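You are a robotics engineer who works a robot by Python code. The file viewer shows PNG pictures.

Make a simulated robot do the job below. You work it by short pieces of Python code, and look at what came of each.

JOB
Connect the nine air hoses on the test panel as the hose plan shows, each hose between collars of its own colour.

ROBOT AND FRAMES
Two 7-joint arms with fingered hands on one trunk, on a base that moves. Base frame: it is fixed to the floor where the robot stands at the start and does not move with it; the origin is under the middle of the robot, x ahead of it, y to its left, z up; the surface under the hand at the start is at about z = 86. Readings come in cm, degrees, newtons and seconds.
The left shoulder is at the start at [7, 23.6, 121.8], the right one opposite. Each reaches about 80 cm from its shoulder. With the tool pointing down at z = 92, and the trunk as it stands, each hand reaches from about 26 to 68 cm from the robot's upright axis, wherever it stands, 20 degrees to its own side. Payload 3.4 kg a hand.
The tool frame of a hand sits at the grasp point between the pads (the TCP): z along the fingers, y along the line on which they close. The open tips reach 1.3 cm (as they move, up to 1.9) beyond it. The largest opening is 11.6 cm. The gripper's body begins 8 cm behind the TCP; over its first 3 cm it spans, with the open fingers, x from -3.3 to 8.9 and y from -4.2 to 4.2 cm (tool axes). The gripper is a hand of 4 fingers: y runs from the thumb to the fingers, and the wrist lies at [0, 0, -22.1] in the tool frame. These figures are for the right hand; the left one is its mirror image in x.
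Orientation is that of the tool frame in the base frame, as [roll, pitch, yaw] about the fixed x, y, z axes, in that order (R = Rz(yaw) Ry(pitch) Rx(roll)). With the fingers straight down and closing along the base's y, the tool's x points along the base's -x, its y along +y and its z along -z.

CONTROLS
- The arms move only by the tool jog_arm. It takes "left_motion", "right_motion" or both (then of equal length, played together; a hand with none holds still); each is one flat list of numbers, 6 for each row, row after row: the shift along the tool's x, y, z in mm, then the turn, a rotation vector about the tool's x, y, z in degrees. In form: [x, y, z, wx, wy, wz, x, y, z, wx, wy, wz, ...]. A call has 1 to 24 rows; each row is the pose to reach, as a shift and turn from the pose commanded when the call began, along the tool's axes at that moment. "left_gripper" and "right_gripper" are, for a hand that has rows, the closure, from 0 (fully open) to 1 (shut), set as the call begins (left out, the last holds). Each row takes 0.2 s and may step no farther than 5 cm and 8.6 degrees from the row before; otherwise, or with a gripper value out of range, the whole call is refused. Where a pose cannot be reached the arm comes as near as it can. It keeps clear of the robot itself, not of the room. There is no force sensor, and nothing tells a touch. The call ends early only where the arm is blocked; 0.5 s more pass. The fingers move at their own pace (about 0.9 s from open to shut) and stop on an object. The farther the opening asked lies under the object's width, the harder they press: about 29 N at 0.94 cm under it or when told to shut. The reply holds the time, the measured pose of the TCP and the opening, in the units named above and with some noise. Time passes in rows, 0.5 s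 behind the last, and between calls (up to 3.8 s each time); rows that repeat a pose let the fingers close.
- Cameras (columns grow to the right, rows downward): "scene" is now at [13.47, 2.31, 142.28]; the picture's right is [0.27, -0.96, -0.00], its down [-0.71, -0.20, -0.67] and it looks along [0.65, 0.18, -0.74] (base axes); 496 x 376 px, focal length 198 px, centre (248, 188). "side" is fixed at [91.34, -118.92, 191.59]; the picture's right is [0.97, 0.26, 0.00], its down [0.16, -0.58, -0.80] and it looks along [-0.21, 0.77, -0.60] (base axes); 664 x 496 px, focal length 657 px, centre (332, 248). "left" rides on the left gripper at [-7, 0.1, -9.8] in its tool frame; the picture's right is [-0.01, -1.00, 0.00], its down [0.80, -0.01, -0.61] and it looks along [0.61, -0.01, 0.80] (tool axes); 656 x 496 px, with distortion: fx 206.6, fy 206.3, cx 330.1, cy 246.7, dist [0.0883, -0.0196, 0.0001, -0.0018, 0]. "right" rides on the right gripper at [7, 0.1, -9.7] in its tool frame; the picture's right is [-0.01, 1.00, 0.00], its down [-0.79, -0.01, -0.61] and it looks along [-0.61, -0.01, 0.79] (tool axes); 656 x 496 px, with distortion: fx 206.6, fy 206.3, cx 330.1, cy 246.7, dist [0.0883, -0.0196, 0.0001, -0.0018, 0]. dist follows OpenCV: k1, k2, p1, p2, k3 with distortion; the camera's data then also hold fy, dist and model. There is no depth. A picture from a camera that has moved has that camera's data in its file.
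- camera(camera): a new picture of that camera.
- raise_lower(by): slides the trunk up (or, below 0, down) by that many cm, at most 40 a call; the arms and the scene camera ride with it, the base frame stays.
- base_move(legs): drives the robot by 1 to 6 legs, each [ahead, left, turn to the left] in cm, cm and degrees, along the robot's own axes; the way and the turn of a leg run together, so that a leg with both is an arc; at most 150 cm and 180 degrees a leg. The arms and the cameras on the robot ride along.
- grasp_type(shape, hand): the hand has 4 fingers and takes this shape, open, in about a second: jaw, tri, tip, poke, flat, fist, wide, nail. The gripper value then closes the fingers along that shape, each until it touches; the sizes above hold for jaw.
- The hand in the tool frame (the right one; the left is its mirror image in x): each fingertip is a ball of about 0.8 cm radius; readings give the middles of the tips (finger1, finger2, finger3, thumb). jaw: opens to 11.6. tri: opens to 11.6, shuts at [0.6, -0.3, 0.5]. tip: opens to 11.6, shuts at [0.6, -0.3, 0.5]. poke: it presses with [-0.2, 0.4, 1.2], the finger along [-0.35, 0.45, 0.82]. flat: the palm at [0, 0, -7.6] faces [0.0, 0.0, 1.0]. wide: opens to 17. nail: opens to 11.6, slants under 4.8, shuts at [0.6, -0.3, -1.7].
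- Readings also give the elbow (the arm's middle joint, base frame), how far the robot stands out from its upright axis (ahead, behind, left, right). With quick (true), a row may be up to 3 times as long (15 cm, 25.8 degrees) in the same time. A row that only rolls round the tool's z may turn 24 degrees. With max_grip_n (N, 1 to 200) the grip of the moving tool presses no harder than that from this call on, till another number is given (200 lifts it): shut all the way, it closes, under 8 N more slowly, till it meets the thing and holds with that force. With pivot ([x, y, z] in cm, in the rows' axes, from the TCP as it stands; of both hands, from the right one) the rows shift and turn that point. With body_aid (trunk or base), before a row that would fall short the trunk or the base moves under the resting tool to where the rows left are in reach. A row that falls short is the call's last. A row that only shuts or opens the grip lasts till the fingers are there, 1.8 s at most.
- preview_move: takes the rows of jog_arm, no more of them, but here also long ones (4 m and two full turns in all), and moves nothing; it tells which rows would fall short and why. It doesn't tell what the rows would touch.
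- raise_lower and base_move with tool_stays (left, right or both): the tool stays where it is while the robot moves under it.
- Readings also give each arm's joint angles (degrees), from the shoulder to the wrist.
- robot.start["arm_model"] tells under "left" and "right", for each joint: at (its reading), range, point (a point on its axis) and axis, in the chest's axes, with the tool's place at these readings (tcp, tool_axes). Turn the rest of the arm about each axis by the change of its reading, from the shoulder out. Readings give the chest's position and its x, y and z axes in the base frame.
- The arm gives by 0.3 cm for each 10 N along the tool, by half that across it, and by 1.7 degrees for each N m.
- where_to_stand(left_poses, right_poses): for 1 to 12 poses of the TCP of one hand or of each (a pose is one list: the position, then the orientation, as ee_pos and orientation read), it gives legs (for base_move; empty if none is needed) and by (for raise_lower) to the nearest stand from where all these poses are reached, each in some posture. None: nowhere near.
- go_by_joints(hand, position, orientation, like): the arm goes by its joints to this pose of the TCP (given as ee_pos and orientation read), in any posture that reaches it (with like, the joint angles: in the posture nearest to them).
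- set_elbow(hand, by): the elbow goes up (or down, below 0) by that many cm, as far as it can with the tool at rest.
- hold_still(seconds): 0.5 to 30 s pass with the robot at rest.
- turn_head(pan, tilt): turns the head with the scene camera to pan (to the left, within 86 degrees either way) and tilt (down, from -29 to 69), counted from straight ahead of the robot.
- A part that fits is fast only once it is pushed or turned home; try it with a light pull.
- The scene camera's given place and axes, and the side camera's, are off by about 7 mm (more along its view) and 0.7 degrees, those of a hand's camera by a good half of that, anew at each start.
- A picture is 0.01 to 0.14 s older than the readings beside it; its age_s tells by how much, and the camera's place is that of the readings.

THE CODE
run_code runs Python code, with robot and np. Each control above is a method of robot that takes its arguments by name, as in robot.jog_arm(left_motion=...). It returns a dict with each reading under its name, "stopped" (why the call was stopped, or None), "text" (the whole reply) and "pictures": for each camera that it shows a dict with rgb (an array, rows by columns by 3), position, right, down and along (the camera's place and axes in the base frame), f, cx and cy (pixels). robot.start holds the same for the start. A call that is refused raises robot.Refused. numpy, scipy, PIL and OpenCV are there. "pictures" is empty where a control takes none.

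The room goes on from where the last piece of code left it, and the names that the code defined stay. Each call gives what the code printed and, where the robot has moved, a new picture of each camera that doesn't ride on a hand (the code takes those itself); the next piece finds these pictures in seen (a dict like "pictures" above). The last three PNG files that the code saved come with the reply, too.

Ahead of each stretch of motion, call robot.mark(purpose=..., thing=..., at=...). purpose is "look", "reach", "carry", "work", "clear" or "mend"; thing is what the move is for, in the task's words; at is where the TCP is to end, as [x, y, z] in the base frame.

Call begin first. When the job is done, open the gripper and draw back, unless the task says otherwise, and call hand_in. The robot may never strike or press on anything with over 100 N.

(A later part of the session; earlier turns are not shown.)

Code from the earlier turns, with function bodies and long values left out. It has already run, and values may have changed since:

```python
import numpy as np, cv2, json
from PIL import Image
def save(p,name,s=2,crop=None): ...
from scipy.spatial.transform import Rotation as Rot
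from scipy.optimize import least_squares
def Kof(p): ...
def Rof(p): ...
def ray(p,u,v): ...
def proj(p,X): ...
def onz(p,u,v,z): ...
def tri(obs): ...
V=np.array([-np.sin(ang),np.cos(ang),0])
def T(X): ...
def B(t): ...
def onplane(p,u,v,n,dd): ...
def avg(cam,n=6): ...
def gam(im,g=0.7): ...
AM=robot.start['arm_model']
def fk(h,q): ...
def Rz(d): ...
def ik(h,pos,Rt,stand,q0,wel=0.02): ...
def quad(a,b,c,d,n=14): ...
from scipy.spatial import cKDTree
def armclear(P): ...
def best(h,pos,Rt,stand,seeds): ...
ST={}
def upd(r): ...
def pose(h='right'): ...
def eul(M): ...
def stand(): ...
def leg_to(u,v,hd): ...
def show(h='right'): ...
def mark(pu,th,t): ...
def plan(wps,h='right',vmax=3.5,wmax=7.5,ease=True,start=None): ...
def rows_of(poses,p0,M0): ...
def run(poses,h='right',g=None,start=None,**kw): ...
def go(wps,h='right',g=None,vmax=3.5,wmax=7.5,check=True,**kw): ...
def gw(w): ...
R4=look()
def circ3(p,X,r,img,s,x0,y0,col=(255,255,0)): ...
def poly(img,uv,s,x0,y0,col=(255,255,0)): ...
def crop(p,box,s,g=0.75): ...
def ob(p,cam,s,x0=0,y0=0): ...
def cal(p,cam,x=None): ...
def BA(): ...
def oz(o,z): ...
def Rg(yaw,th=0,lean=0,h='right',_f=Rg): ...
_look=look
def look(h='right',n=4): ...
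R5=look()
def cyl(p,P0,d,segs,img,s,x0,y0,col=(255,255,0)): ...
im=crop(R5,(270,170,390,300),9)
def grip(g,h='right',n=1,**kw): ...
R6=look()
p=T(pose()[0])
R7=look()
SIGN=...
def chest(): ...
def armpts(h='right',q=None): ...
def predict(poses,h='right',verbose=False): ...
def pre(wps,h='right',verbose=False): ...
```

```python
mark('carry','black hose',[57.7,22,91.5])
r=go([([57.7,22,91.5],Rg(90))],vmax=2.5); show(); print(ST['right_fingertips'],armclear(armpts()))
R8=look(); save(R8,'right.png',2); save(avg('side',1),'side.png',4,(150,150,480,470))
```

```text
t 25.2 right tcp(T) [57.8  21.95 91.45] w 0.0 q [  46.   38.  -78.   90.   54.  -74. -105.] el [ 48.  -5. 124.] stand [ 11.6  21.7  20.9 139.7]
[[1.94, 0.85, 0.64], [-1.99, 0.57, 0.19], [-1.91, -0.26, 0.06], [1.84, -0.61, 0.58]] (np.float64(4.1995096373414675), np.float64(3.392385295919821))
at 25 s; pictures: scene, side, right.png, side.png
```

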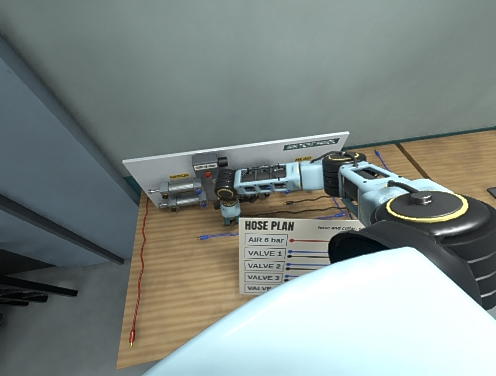

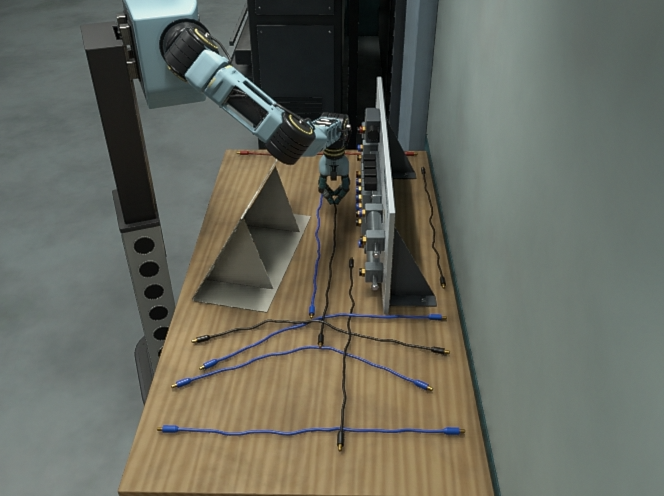

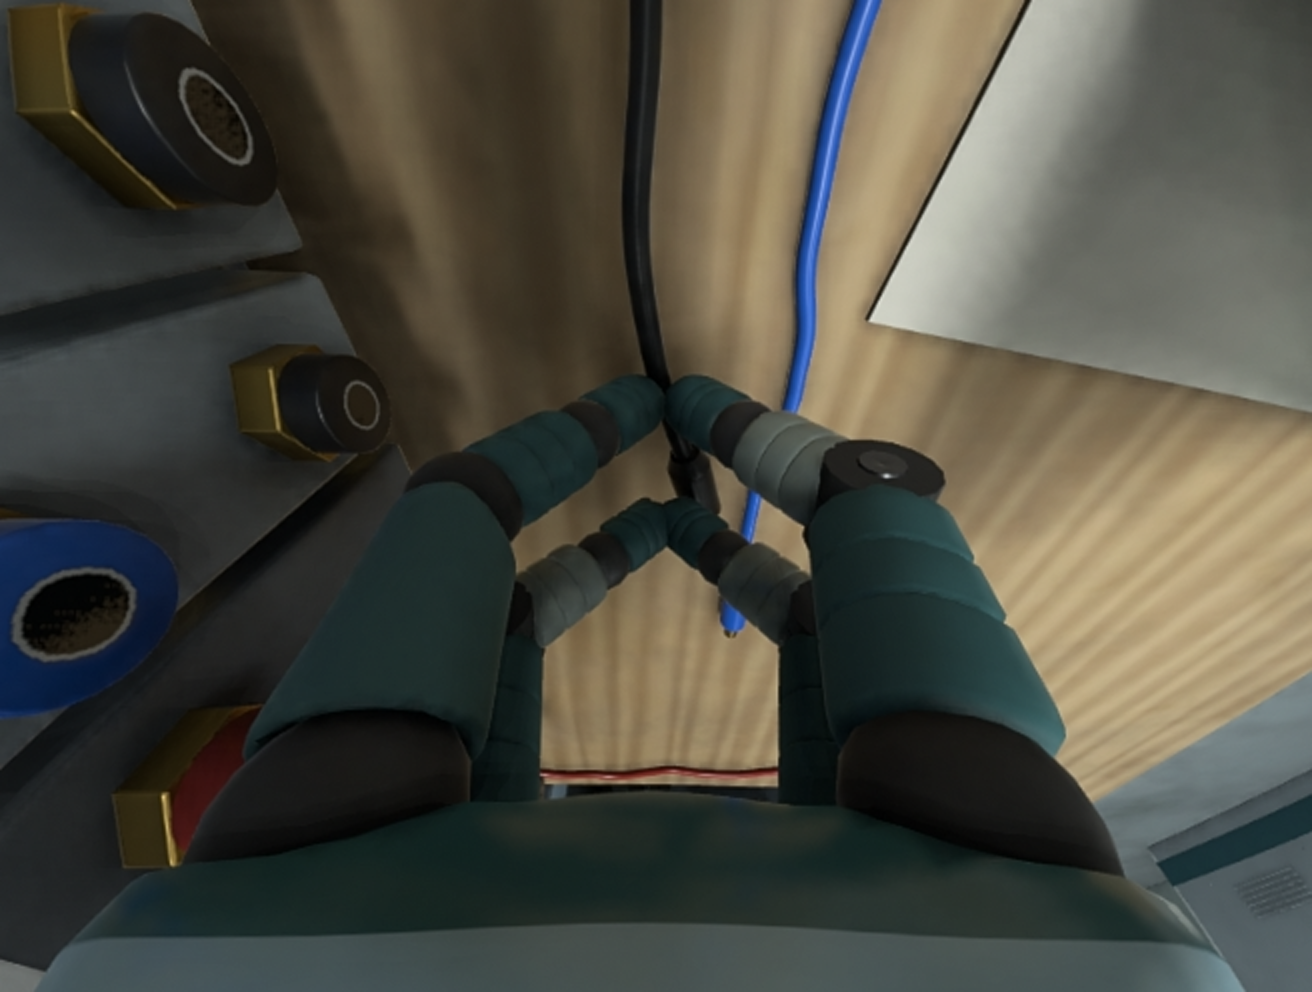

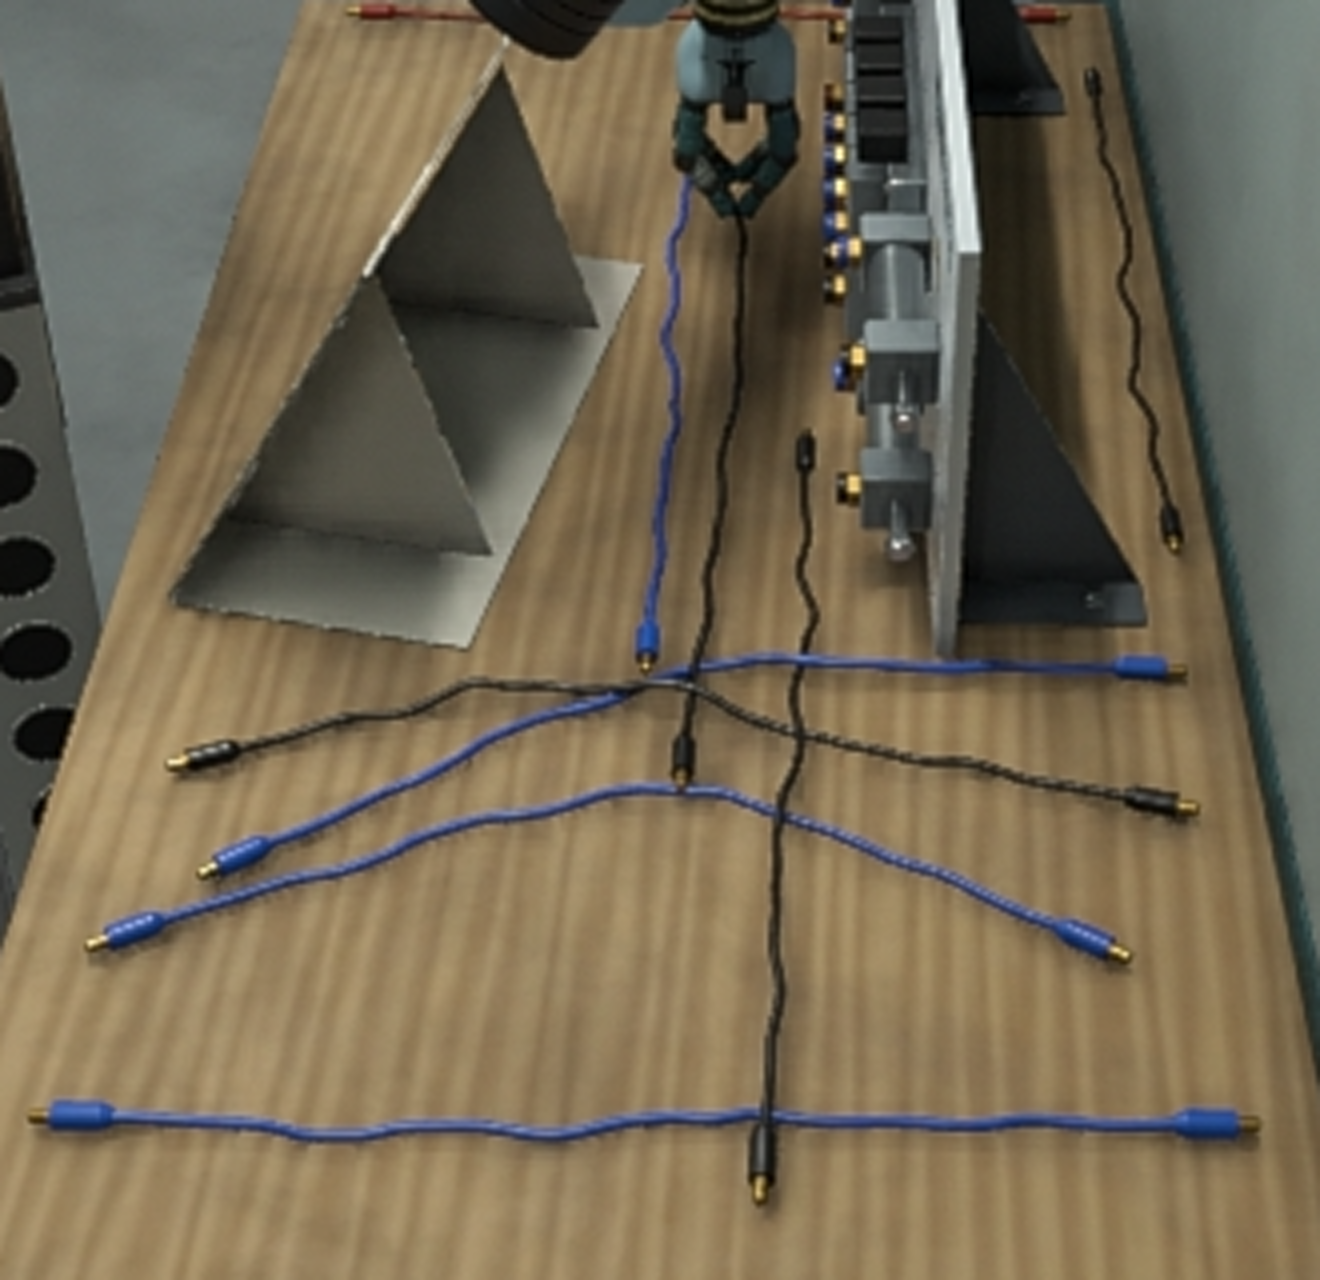

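```python
mark('mend','black hose',[57.8,22.5,88.6])
print(pre([([57.8,22.5,88.4],Rg(90))]))
r=go([([57.8,22.5,88.4],Rg(90))],vmax=1.5); show()
grip(gw(2.6))
r=go([([56,22,94],Rg(90))],vmax=2.5); show(); print(armclear(armpts()))
R9=look()
r=upd(robot.grasp_type(shape='nail',hand='right')); print(ST['right_fingertips'],ST['right_width'])
R10=look(); save(R9,'a.png',2)
```

```text
(array([2.77, 3.01]), array([  44.,   34.,  -80.,   82.,   54.,  -70., -107.]), np.float64(0.0))
t 26.5 right tcp(T) [57.74 22.68 88.5 ] w 0.0 q [  44.   34.  -79.   83.   54.  -70. -107.] el [ 47.  -4. 123.] stand [ 11.6  21.7  20.9 139.7]
t 29.6 right tcp(T) [56.03 21.92 93.8 ] w 2.68 q [  47.   41.  -80.   98.   55.  -77. -101.] el [ 48.  -6. 125.] stand [ 11.6  21.7  20.8 139.7]
(np.float64(4.175340851698766), np.float64(5.466903381507702))
[[1.97, 6.52, 0.46], [-1.87, 6.51, 0.48], [-1.84, -6.54, 0.5], [1.85, -6.46, 0.52]] 11.59
at 30 s; pictures: scene, side, a.png
```

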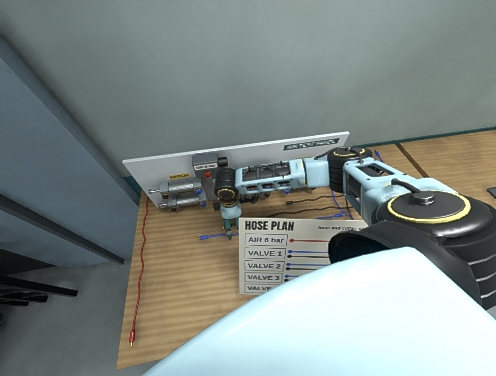

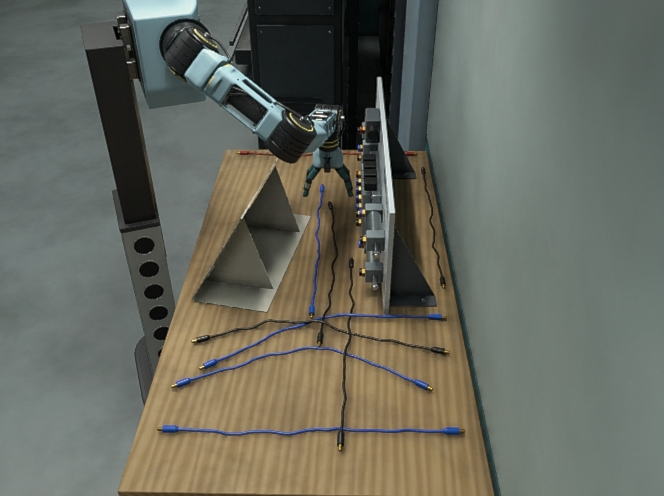

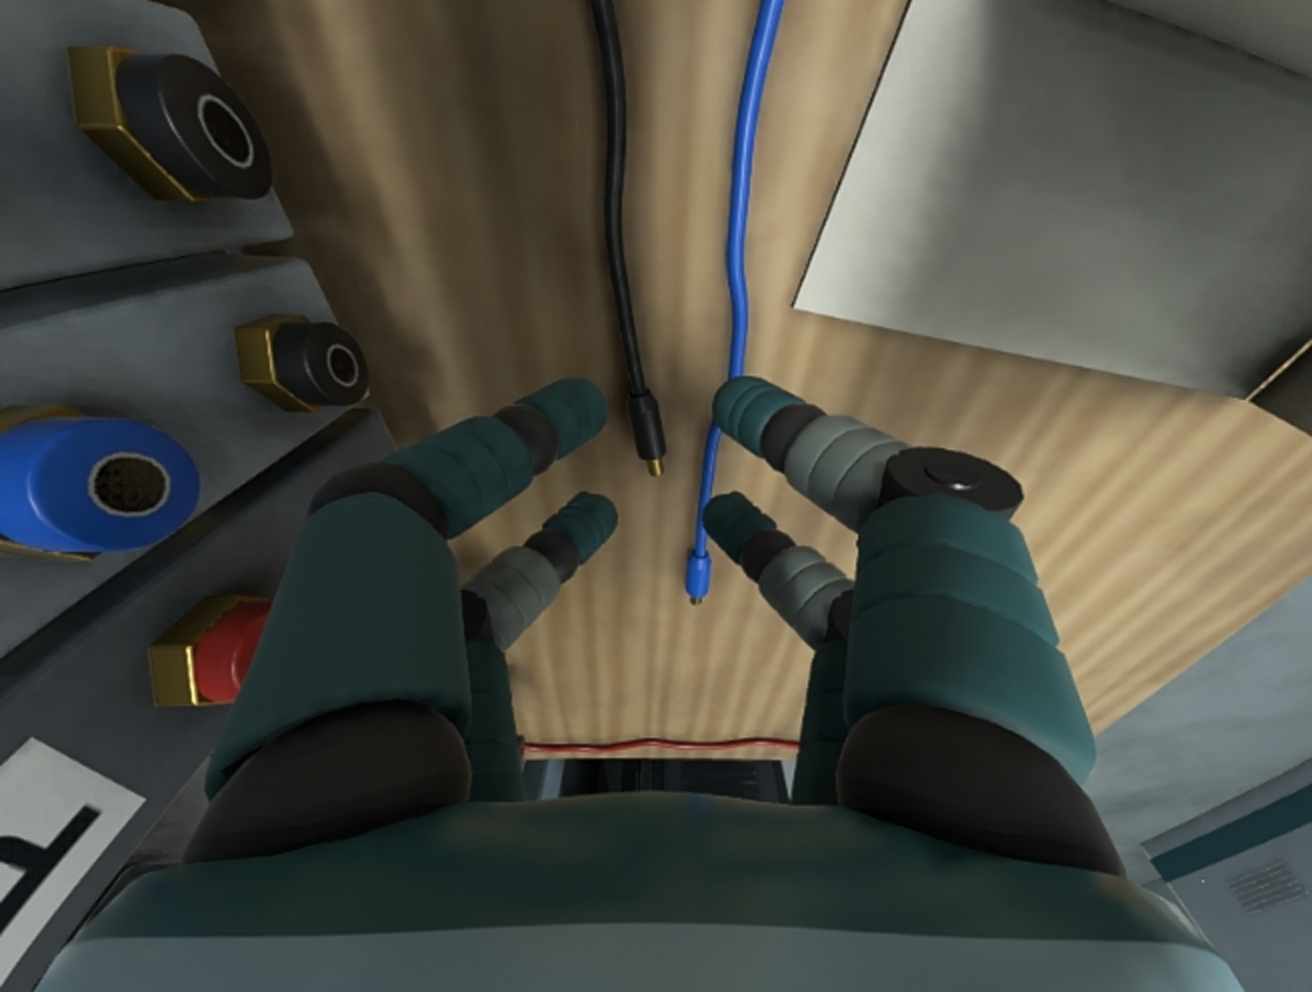

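```python
from scipy.ndimage import map_coordinates
from scipy.spatial import ConvexHull
from matplotlib.path import Path as MPath
```

```text
Traceback (most recent call last):
  File "code22", line 4, in <module>
    from matplotlib.path import Path as MPath
ModuleNotFoundError: No module named 'matplotlib'
at 30 s; pictures: none, as the robot has not moved
```

```python
Image.fromarray(np.hstack([crop(R5,(175,30,255,175),8),crop(R6,(170,40,250,185),8)])).save('a.png')
Image.fromarray(crop(R9,(290,170,380,320),8)).save('b.png')
```

```text
at 30 s; pictures: a.png, b.png
```

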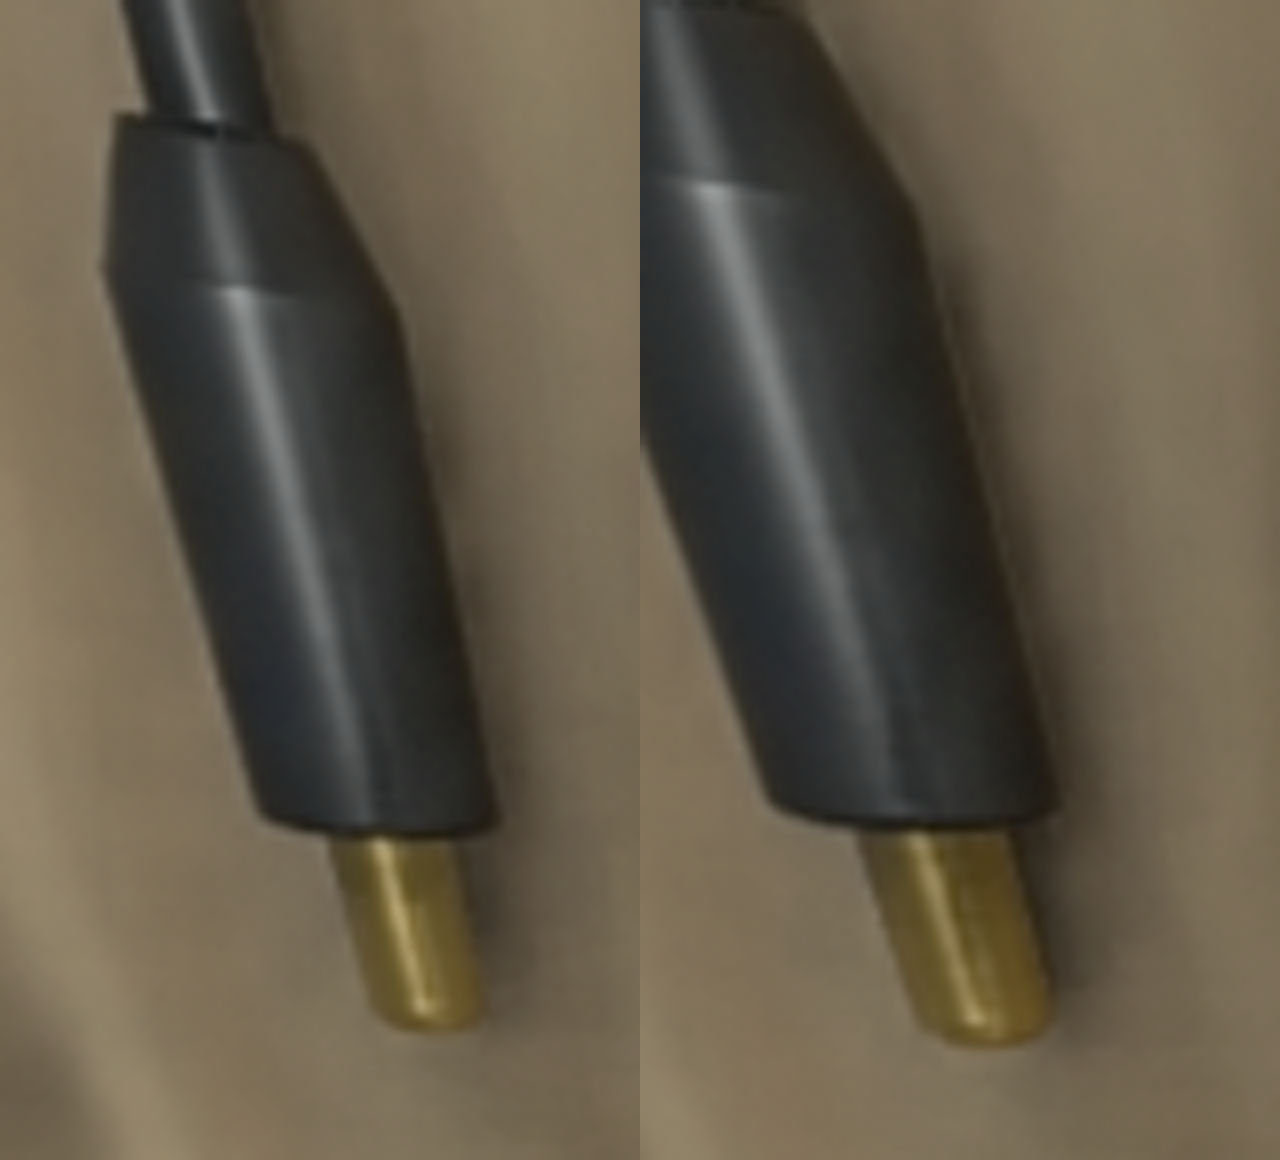

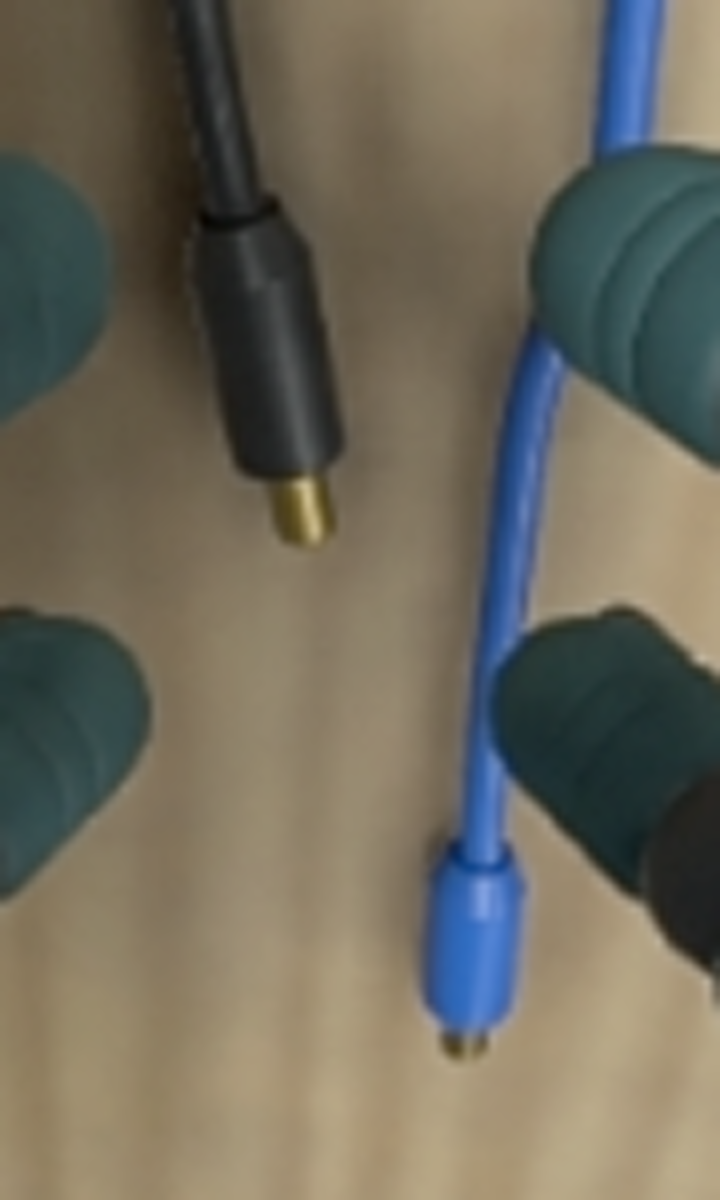

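```python
from scipy.ndimage import map_coordinates
from scipy.spatial import ConvexHull
DIM={'black':np.array([1.2,0.31,0.63,2.4,3.0,0.42])}
NT=48; TT=np.linspace(0,2*np.pi,NT,endpoint=False)[:,None]
def cloud(P0,d,dim):
    pl,pr,br,cl,tl,rr=dim; d=d/np.linalg.norm(d); e1=np.cross(d,[0.01,0.02,1.]); e1/=np.linalg.norm(e1); e2=np.cross(d,e1); C=np.cos(TT)*e1+np.sin(TT)*e2
    body=np.vstack([P0+d*l+r_*C for l,r_ in [(0,br-0.02),(-0.03,br),(-cl,br),(-tl,rr)]])
    pin=np.vstack([P0+d*l+r_*C for l,r_ in [(0,pr),(pl-0.15,pr),(pl-0.05,pr-0.05),(pl,pr-0.13)]])
    return body,pin
def inside(h,q): return (q@h.equations[:,:2].T+h.equations[:,2]).max(1)
def fingermask(p):
    im=cv2.GaussianBlur(p['rgb'].astype(np.float32),(0,0),0.7); r_,g_,b_=im[...,0],im[...,1],im[...,2]
    m=((g_-r_)>0.22*g_+1)&(b_<1.22*g_)
    return cv2.dilate(cv2.morphologyEx(m.astype(np.uint8),cv2.MORPH_OPEN,np.ones((3,3))),np.ones((5,5)))>0
def samples(p,P0,d,dim,fm=None,step=1.0):
    cl=cloud(P0,d,dim); uv=[proj(p,c) for c in cl]; hs=[ConvexHull(u) for u in uv]; out=[]
    rear=proj(p,P0-d/np.linalg.norm(d)*(dim[4]+0.1)); rpx=p['f']*0.45/np.linalg.norm(P0-p['position'])
    for k in (0,1):
        vs=hs[k].vertices; acc=0
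        for i,j in zip(vs,np.roll(vs,-1)):
            e=uv[k][j]-uv[k][i]; L_=np.linalg.norm(e); nrm=np.array([e[1],-e[0]])/L_
            while acc<L_:
                t=acc/L_; acc+=step; q=uv[k][i]+t*e
                if k==1 and inside(hs[0],q[None])[0]<1.5: continue
                if k==0 and (min(i,j)>=3*NT or np.linalg.norm(q-rear)<rpx): continue
                if not(3<q[0]<p['rgb'].shape[1]-4 and 3<q[1]<p['rgb'].shape[0]-4): continue
                if fm is not None and fm[int(round(q[1])),int(round(q[0]))]: continue
                out.append((k,i,j,t,*nrm,*q))
            acc-=L_
    return np.array(out)
def spts(p,P0,d,dim,sm):
    allp=np.vstack(cloud(P0,d,dim)); o=(sm[:,0]*4*NT).astype(int)
    a_=proj(p,allp[o+sm[:,1].astype(int)]); b_=proj(p,allp[o+sm[:,2].astype(int)]); return a_+(b_-a_)*sm[:,3:4]
def edges(p,sm,rng):
    im=p['rgb'].astype(float); im=np.sqrt(im+4)*10; s=np.arange(-rng-1,rng+1.01,0.25); q=sm[:,None,6:8]+s[None,:,None]*sm[:,None,4:6]
    pr=np.stack([map_coordinates(im[...,c],[q[...,1],q[...,0]],order=1) for c in range(3)],-1)
    g=pr[:,8:]-pr[:,:-8]; gm=g.mean(-1,keepdims=True); G=np.sqrt((gm[...,0]**2)*1.0+((g-gm)**2).sum(-1)*1.5); ss=s[4:-4]
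    i=np.argmax(G*np.exp(-0.5*(ss/(rng*1.2))**2),1); off=[]
    for n,k in enumerate(i):
        lo,hi=max(0,k-4),min(len(ss),k+5); w=np.maximum(G[n,lo:hi]-0.6*G[n,k],0); off.append((w@ss[lo:hi])/w.sum())
    return np.array(off),np.clip(G[np.arange(len(i)),i]/15,0,1)
def fitgen(views,model,x0,prior=None,rngs=(4,3,2,1.5,1.5),fing=True):
    "model(x,view)->(P0,d,dim)"
    x=np.array(x0,float); fms=[fingermask(p) if fing else None for p in views]
    for rng in rngs:
        dat=[]
        for p,fm in zip(views,fms):
            sm=samples(p,*model(x,p),fm); off,w=edges(p,sm,rng); dat.append((sm,sm[:,6:8]+off[:,None]*sm[:,4:6],w))
        def f(x):
            r_=[w*((spts(p,*model(x,p),sm)-tq)*sm[:,4:6]).sum(1)/0.5 for p,(sm,tq,w) in zip(views,dat)]
            return np.concatenate(r_+([prior(x)] if prior else []))
        s=least_squares(f,x,loss='soft_l1',x_scale='jac'); x=s.x
    sd=np.sqrt(np.diag(np.linalg.pinv(s.jac.T@s.jac)))
    return x,sd,float(np.sqrt(np.mean(s.fun**2))*0.5)
def drawplug(p,P0,d,dim,s=8,half=45,img=None,box=None):
    c=proj(p,P0-d*0.8)
    if box is None: box=(int(c[0]-half),int(c[1]-half),int(c[0]-half)+2*half,int(c[1]-half)+2*half)
    if img is None: img=crop(p,box,s)
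    for cl in cloud(P0,d,dim):
        uv=proj(p,cl); vs=ConvexHull(uv).vertices; poly(img,uv[np.r_[vs,vs[0]]],s,box[0],box[1],(255,0,255))
    return img
def dirT(yaw,pit=0): y,t=np.radians([yaw,pit]); return B([np.cos(y)*np.cos(t),np.sin(y)*np.cos(t),np.sin(t)])
m=lambda x,p:(B(x[:3]),dirT(x[3]),x[4:10])
f0=T(onz(R5,175+375/8,30+820/8,86.65))
x,sd,e=fitgen([R5,R6,R7],m,np.r_[f0,90,DIM['black']],rngs=(5,4,3,2,1.5,1.5)); print(x,sd,e)
Image.fromarray(np.hstack([drawplug(p,*m(x,p),s=4,half=75) for p in (R5,R6,R7)])).save('a.png')
R4c=cal(R4,'right'); x2_,sd,e=fitgen([R4c,R5],m,np.r_[57.13,4.95,86.68,90,x[4:]]); print(x2_,sd,e)
```

```text
[62.82 -2.67 86.06 86.63  1.3   0.01  0.71  5.82  5.61  0.87] [   0.02    0.01    0.04    0.11    0.01    0.01    0.      0.14 1987.99   61.8 ] 0.6692060077908351
code24:54: RuntimeWarning: invalid value encountered in sqrt
  sd=np.sqrt(np.diag(np.linalg.pinv(s.jac.T@s.jac)))
[ 56.5   16.83  85.53  93.03   1.19   0.1    0.62  17.93 -17.61   0.67] [ 0.45  8.8   0.37  0.06  0.     nan  0.02  8.76 17.57  0.03] 0.6340935024850672
at 30 s; pictures: a.png
```

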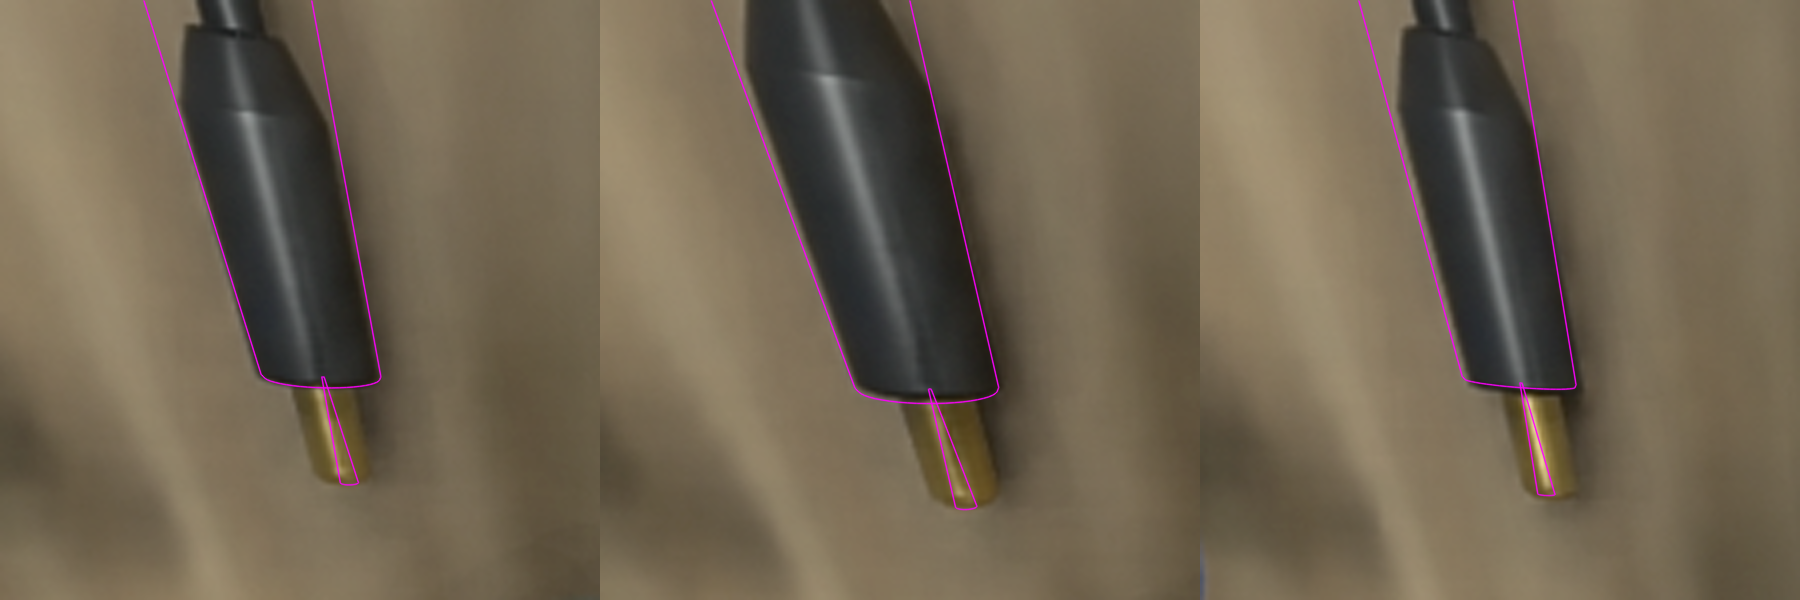

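```python
def feats(p,col):
    key='F'+col
    if key not in p:
        im=p['rgb'].astype(float); r_,g_,b_=im[...,0],im[...,1],im[...,2]; s=r_+g_+b_+20
        pin=np.minimum((g_-b_)/s*3+0.5*(r_-b_)/s,0.75)*100
        if col=='black': body=-np.sqrt(np.maximum(r_,0)+2)*8
        elif col=='blue': body=(b_-r_)/s*150
        else: body=(r_-g_)/s*150
        p[key]=(body,pin)
    return p[key]
COL=['black']
def edges(p,sm,rng):
    F=feats(p,COL[0]); s=np.arange(-rng-1,rng+1.01,0.25); q=sm[:,None,6:8]+s[None,:,None]*sm[:,None,4:6]
    pr=np.where(sm[:,0:1]==0,map_coordinates(F[0],[q[...,1],q[...,0]],order=1),map_coordinates(F[1],[q[...,1],q[...,0]],order=1))
    G=np.maximum(pr[:,:-8]-pr[:,8:],1e-6); ss=s[4:-4]
    i=np.argmax(G*np.exp(-0.5*(ss/(rng*1.2))**2),1); off=[]
    for n,k in enumerate(i):
        lo,hi=max(0,k-4),min(len(ss),k+5); w=np.maximum(G[n,lo:hi]-0.6*G[n,k],0); off.append((w@ss[lo:hi])/w.sum())
    return np.array(off),np.clip(G[np.arange(len(i)),i]/12,0,1)
m=lambda x,p:(B([x[0],x[1],86.65]),dirT(x[2]),x[3:9])
ims=[]
for p,f0 in [(R5,[62.7,-2.6]),(R6,[62.7,-2.6]),(R7,[62.7,-2.6]),(R4c,[57.13,4.95]),(R5,[57.13,4.95])]:
    d0=DIM['black']
    x,sd,e=fitgen([p],m,np.r_[f0,90,d0],prior=lambda x:(x[3:]-d0)/0.05,rngs=(6,5,4,3,2,1.5,1.5)); print(x.round(3).tolist(),round(e,2)); ims.append(drawplug(p,*m(x,p),s=4,half=75))
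Image.fromarray(np.hstack(ims[:3])).save('a.png')
```

```text
[62.588, -2.757, 86.018, 1.209, 0.34, 0.68, 2.422, 3.008, 0.439] 0.17
[62.445, -2.813, 86.105, 1.204, 0.354, 0.678, 2.427, 3.011, 0.438] 0.3
[62.5, -2.625, 86.825, 1.222, 0.324, 0.684, 2.423, 3.008, 0.443] 0.21
[57.131, 4.913, 89.431, 1.224, 0.338, 0.658, 2.435, 3.007, 0.441] 0.15
[57.145, 5.004, 89.675, 1.213, 0.328, 0.653, 2.392, 3.002, 0.427] 0.13
at 30 s; pictures: a.png
```

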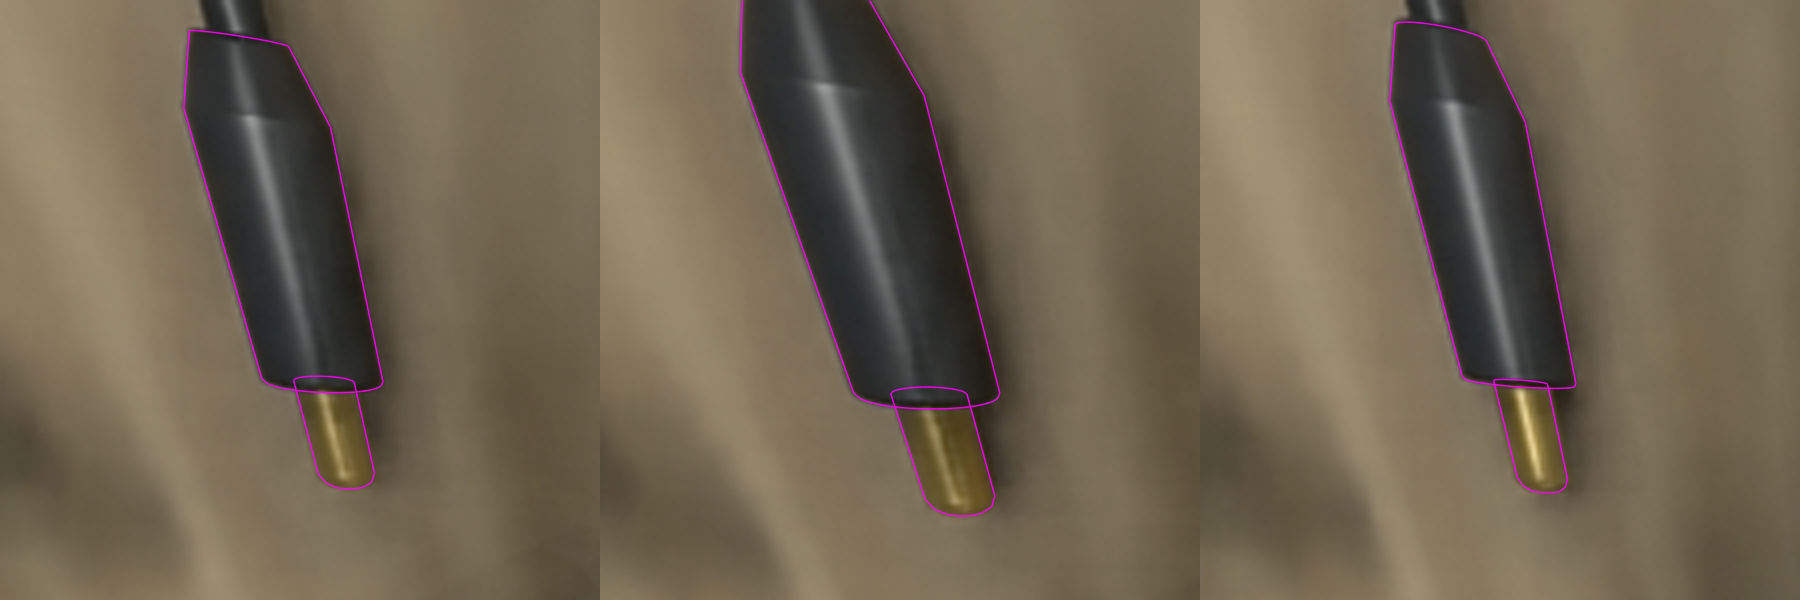

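```python
DIM['black']=np.array([1.21,0.33,0.66,2.42,3.0,0.44]); ZT=86.0
def findplug(p,col,f0,yaw0,rngs=(6,4,3,2,1.5),z=None):
    COL[0]=col; z=ZT+DIM[col][2] if z is None else z
    m=lambda x,p:(B([x[0],x[1],z]),dirT(x[2]),DIM[col])
    x,sd,e=fitgen([p],m,np.r_[f0[:2],yaw0],rngs=rngs); print('plug',x,'rms',round(e,2)); return x,drawplug(p,*m(x,p))
def grasp_tcp(x,z,back=1.25):
    y=np.radians(x[2]); d=np.array([np.cos(y),np.sin(y)]); return np.r_[x[:2]-d*(back+1.9),z]
x,im=findplug(R9,'black',T(onz(R9,290+290/8,170+445/8,86.66)),100); Image.fromarray(im).save('a.png')
mark('mend','black hose',grasp_tcp(x,87))
r=go([(grasp_tcp(x,89.0),Rg(x[2]))],g=gw(2.4),vmax=1.5); show(); print(ST['right_fingertips'],armclear(armpts()))
R11=look(); save(R11,'right.png',2); save(avg('side',1),'side.png',10,(295,150,375,230))
```

```text
plug [56.44 25.56 99.2 ] rms 0.3
t 32.2 right tcp(T) [56.98 22.5  89.09] w 2.65 q [  46.   36.  -82.   86.   54.  -70. -114.] el [ 48.  -4. 123.] stand [ 11.6  21.7  20.9 139.7]
[[1.93, 2.08, -1.69], [-1.81, 2.13, -1.7], [-1.9, -2.13, -1.63], [1.79, -2.1, -1.73]] (np.float64(2.9259941982922566), np.float64(3.991479835509386))
at 32 s; pictures: scene, side, a.png, right.png, side.png
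```

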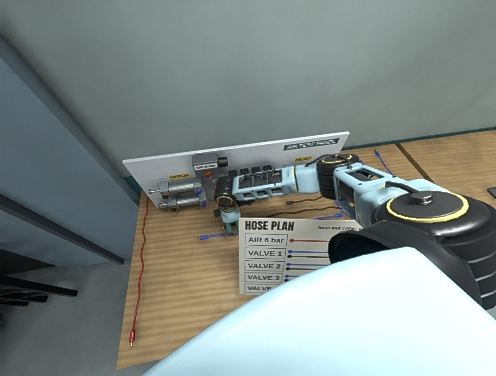

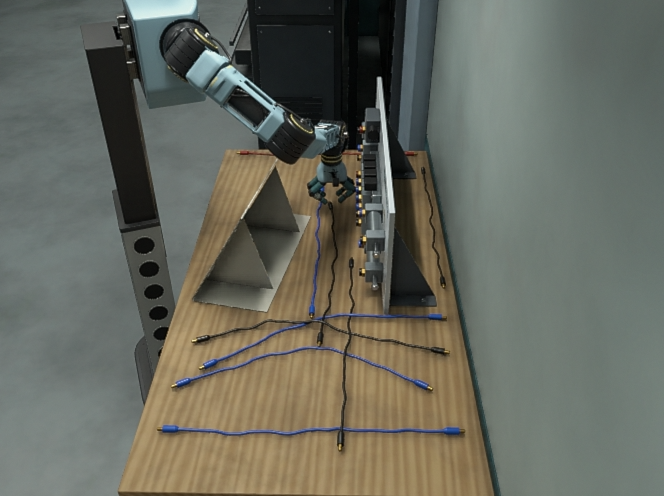

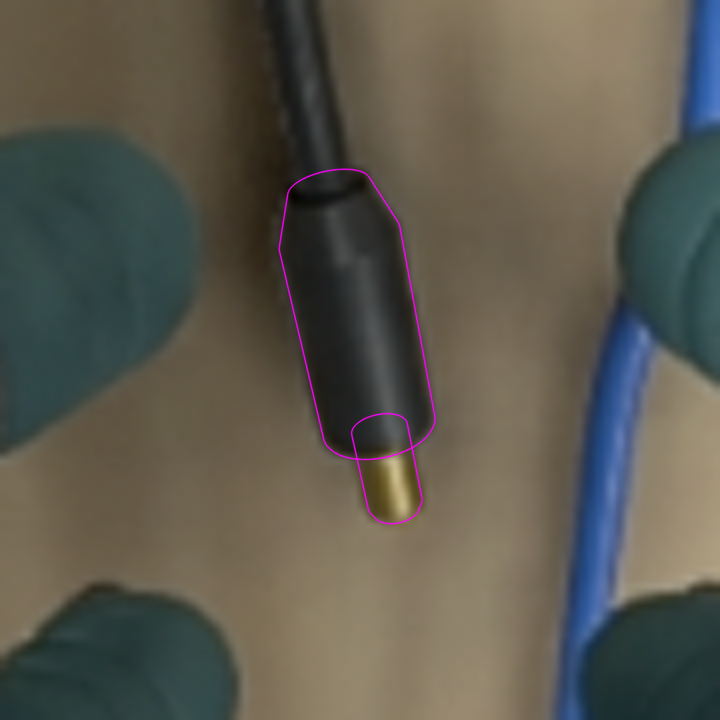

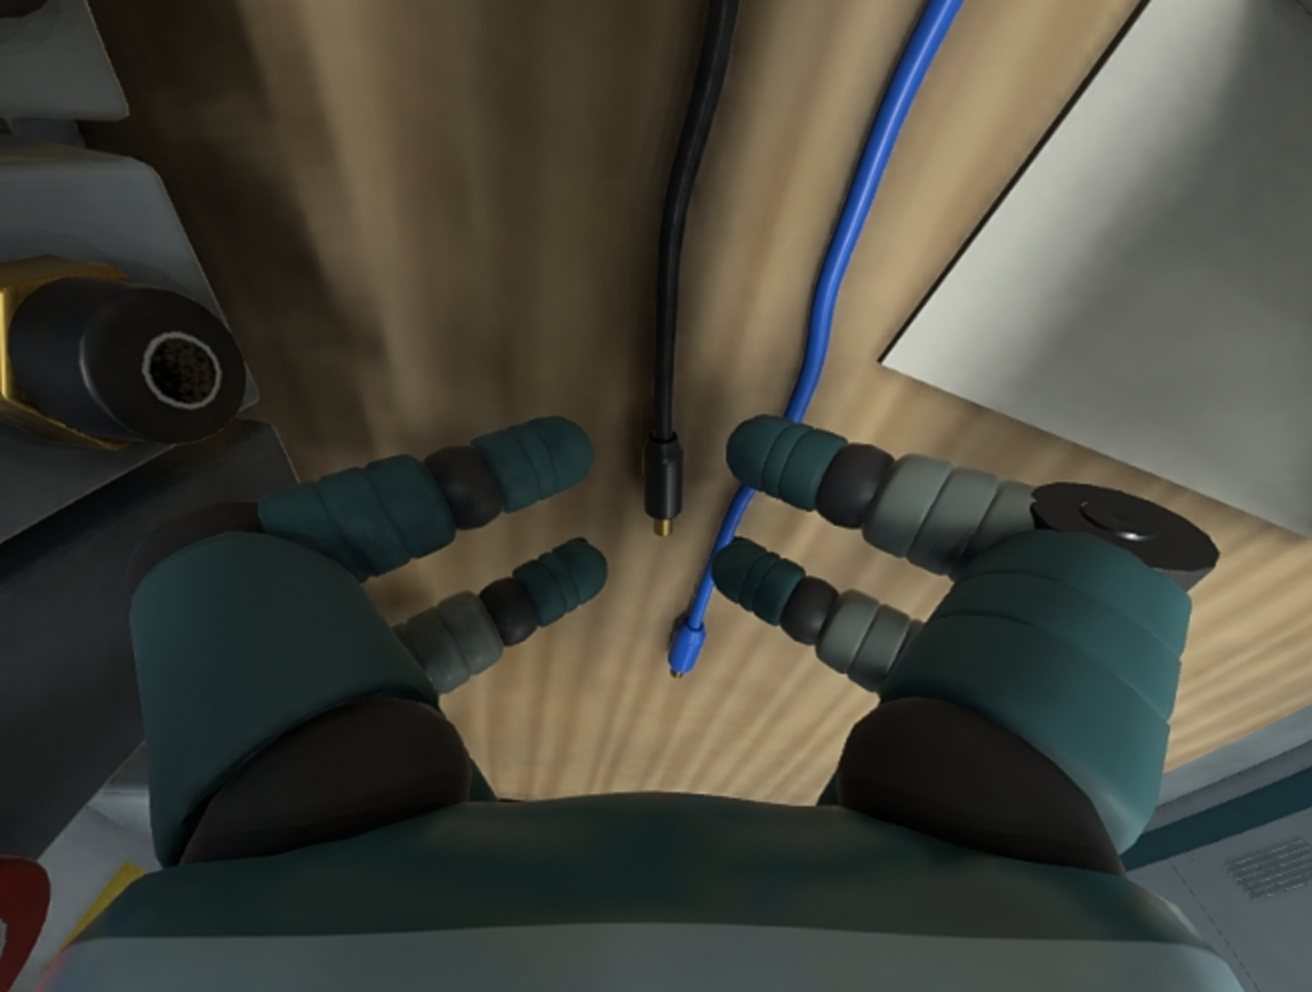

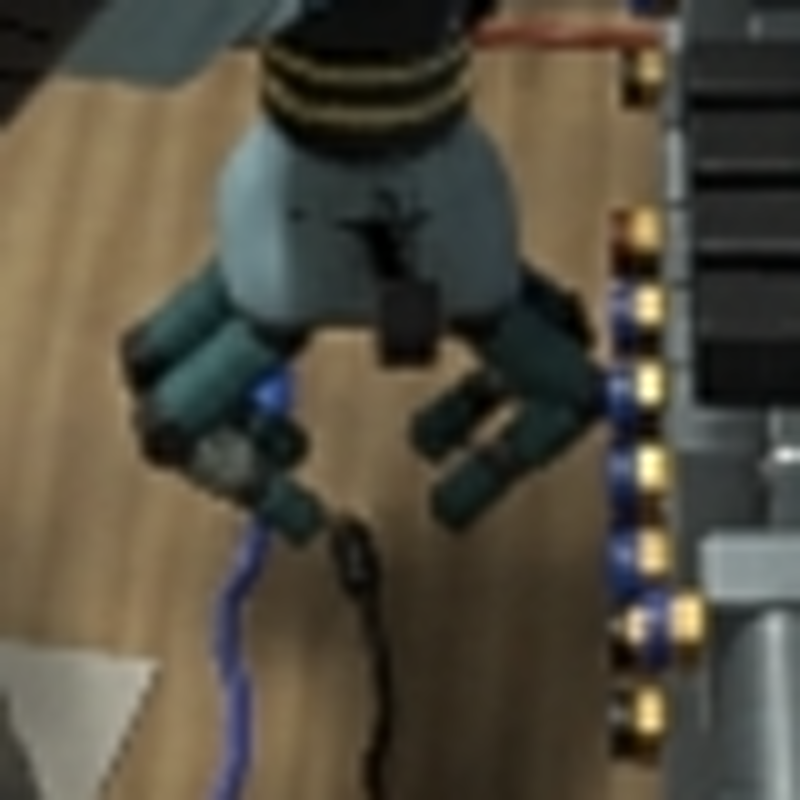

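```python
x,im=findplug(R11,'black',x,x[2])
r=go([(grasp_tcp(x,85.1),Rg(x[2]))],g=gw(1.9),vmax=1.0); show(); print(ST['right_fingertips'],armclear(armpts()))
R12=look()
grip(1.0,max_grip_n=5); show(); print(ST['right_fingertips'])
R13=look()
Image.fromarray(np.hstack([crop(R12,(290,190,370,330),8),crop(R13,(290,190,370,330),8)])).save('a.png')
```

```text
plug [56.43 25.62 99.43] rms 0.32
t 33.8 right tcp(T) [57.07 22.52 85.16] w 1.97 q [  43.   32.  -83.   78.   53.  -65. -116.] el [ 47.  -2. 121.] stand [ 11.6  21.7  20.8 139.7]
[[1.91, 1.73, -1.75], [-1.93, 1.7, -1.84], [-1.86, -1.92, -1.86], [1.8, -1.76, -1.74]] (np.float64(1.3197246569915961), np.float64(4.042662902567631))
t 34.7 right tcp(T) [57.06 22.49 85.17] w 0.45 q [  43.   32.  -83.   78.   53.  -65. -116.] el [ 47.  -2. 121.] stand [ 11.6  21.7  20.9 139.6]
[[1.94, 1.01, -1.64], [-1.85, 1.34, -1.71], [-1.87, -1.45, -1.72], [1.86, -0.84, -1.65]]
at 37 s; pictures: scene, side, a.png
```

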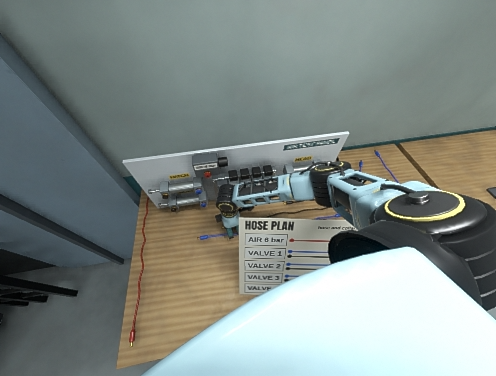

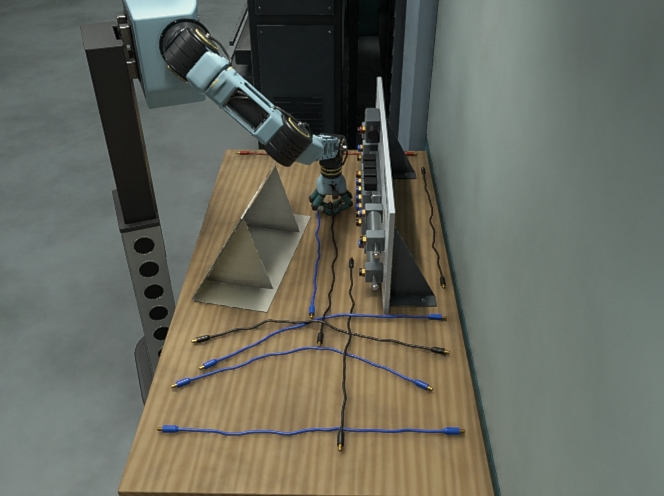

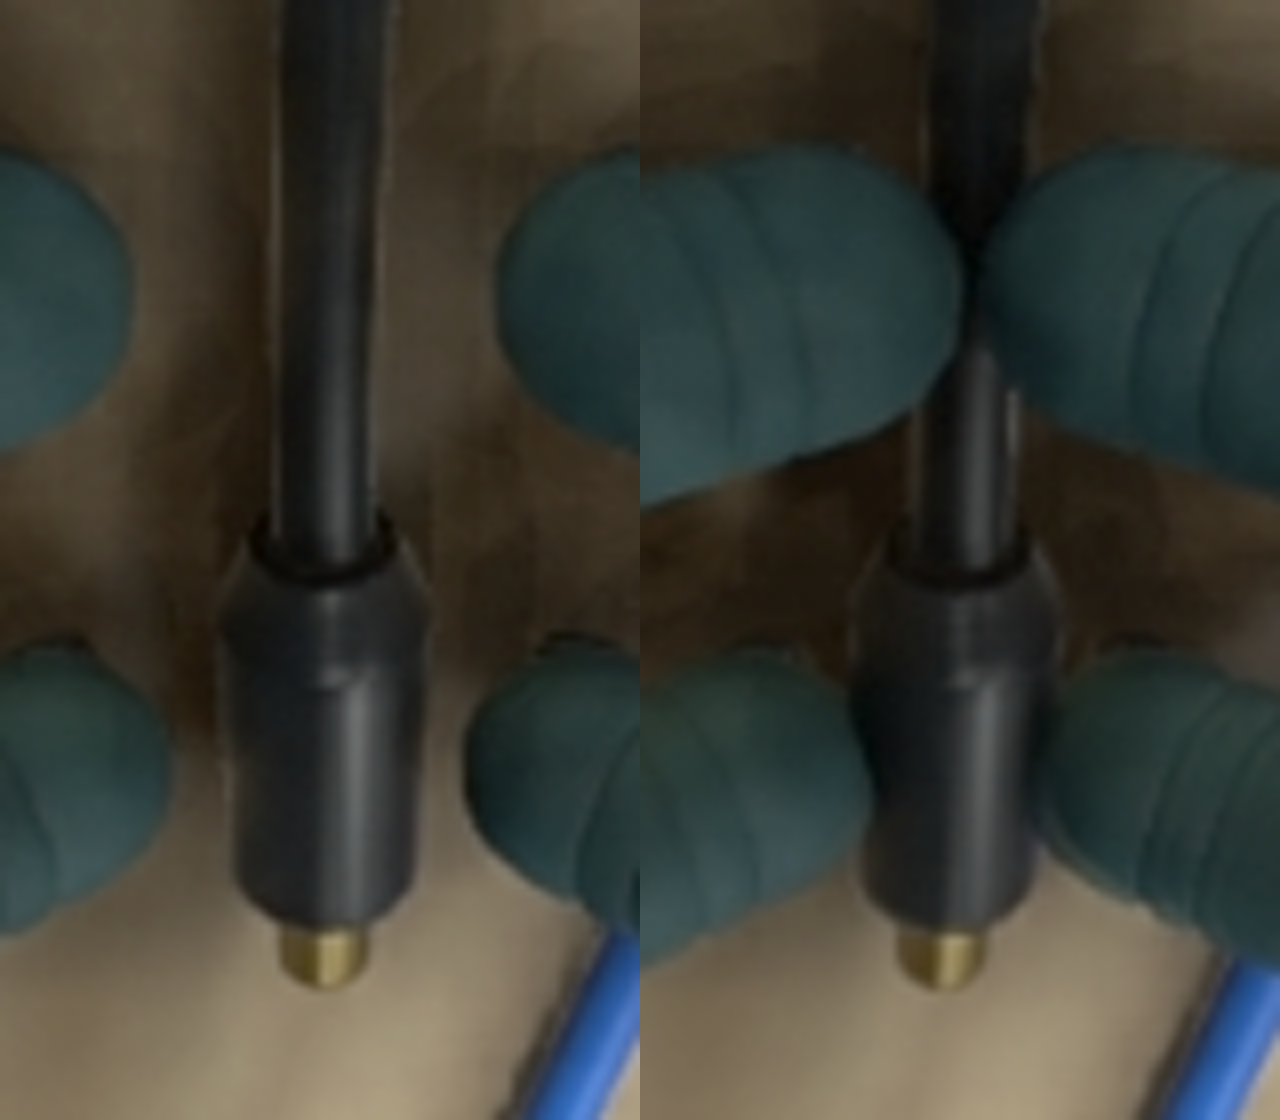

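```python
def inhand(p,col,x0=None,h='right',fixz=None):
    "plug pose in the tool frame: front-face centre (3), yaw, pitch(up +)"
    COL[0]=col; sg=-1 if h=='right' else 1
    def dt(x): y,t=np.radians(x[3:5]); return np.array([sg*np.cos(y)*np.cos(t),np.sin(y)*np.cos(t),-np.sin(t)])
    m=lambda x,p:(p['tcp']+p['Rt']@x[:3],p['Rt']@dt(x),DIM[col])
    x0=np.array([sg*3.15,0,-1.5,0,0]) if x0 is None else np.array(x0,float)
    x,sd,e=fitgen([p],m,x0,prior=lambda x:(x-x0)/np.array([.5,.5,.3,10,6]),rngs=(4,3,2,1.5,1.5)); print('inhand',x,'sd',sd,'rms',round(e,2))
    return x,dt(x),drawplug(p,*m(x,p),s=8,half=40)
h0,d0_,i0=inhand(R13,'black')
mark('carry','black hose',[58,42,90])
p=T(pose()[0]); r=go([(p+[0.3,0.5,4.5],pose()[1])],vmax=0.9,check=False); show(); print(ST['right_fingertips'])
R14=look(); h1,d1,i1=inhand(R14,'black',h0)
Image.fromarray(np.hstack([i0,i1])).save('a.png')
```

```text
inhand [-3.44  0.   -1.29 -1.89  1.52] sd [0.06 0.01 0.05 0.2  0.68] rms 0.24
t 39.2 right tcp(T) [57.22 23.03 89.4 ] w 0.31 q [  46.   35.  -82.   86.   54.  -71. -114.] el [ 48.  -4. 123.] stand [ 11.6  21.7  20.9 139.6]
[[1.86, 0.87, -1.6], [-1.92, 1.19, -1.72], [-1.81, -1.38, -1.83], [1.86, -0.84, -1.65]]
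inhand [-3.05 -0.09 -1.44 -1.93 -1.97] sd [0.04 0.01 0.03 0.17 0.56] rms 0.19
at 40 s; pictures: scene, side, a.png
```

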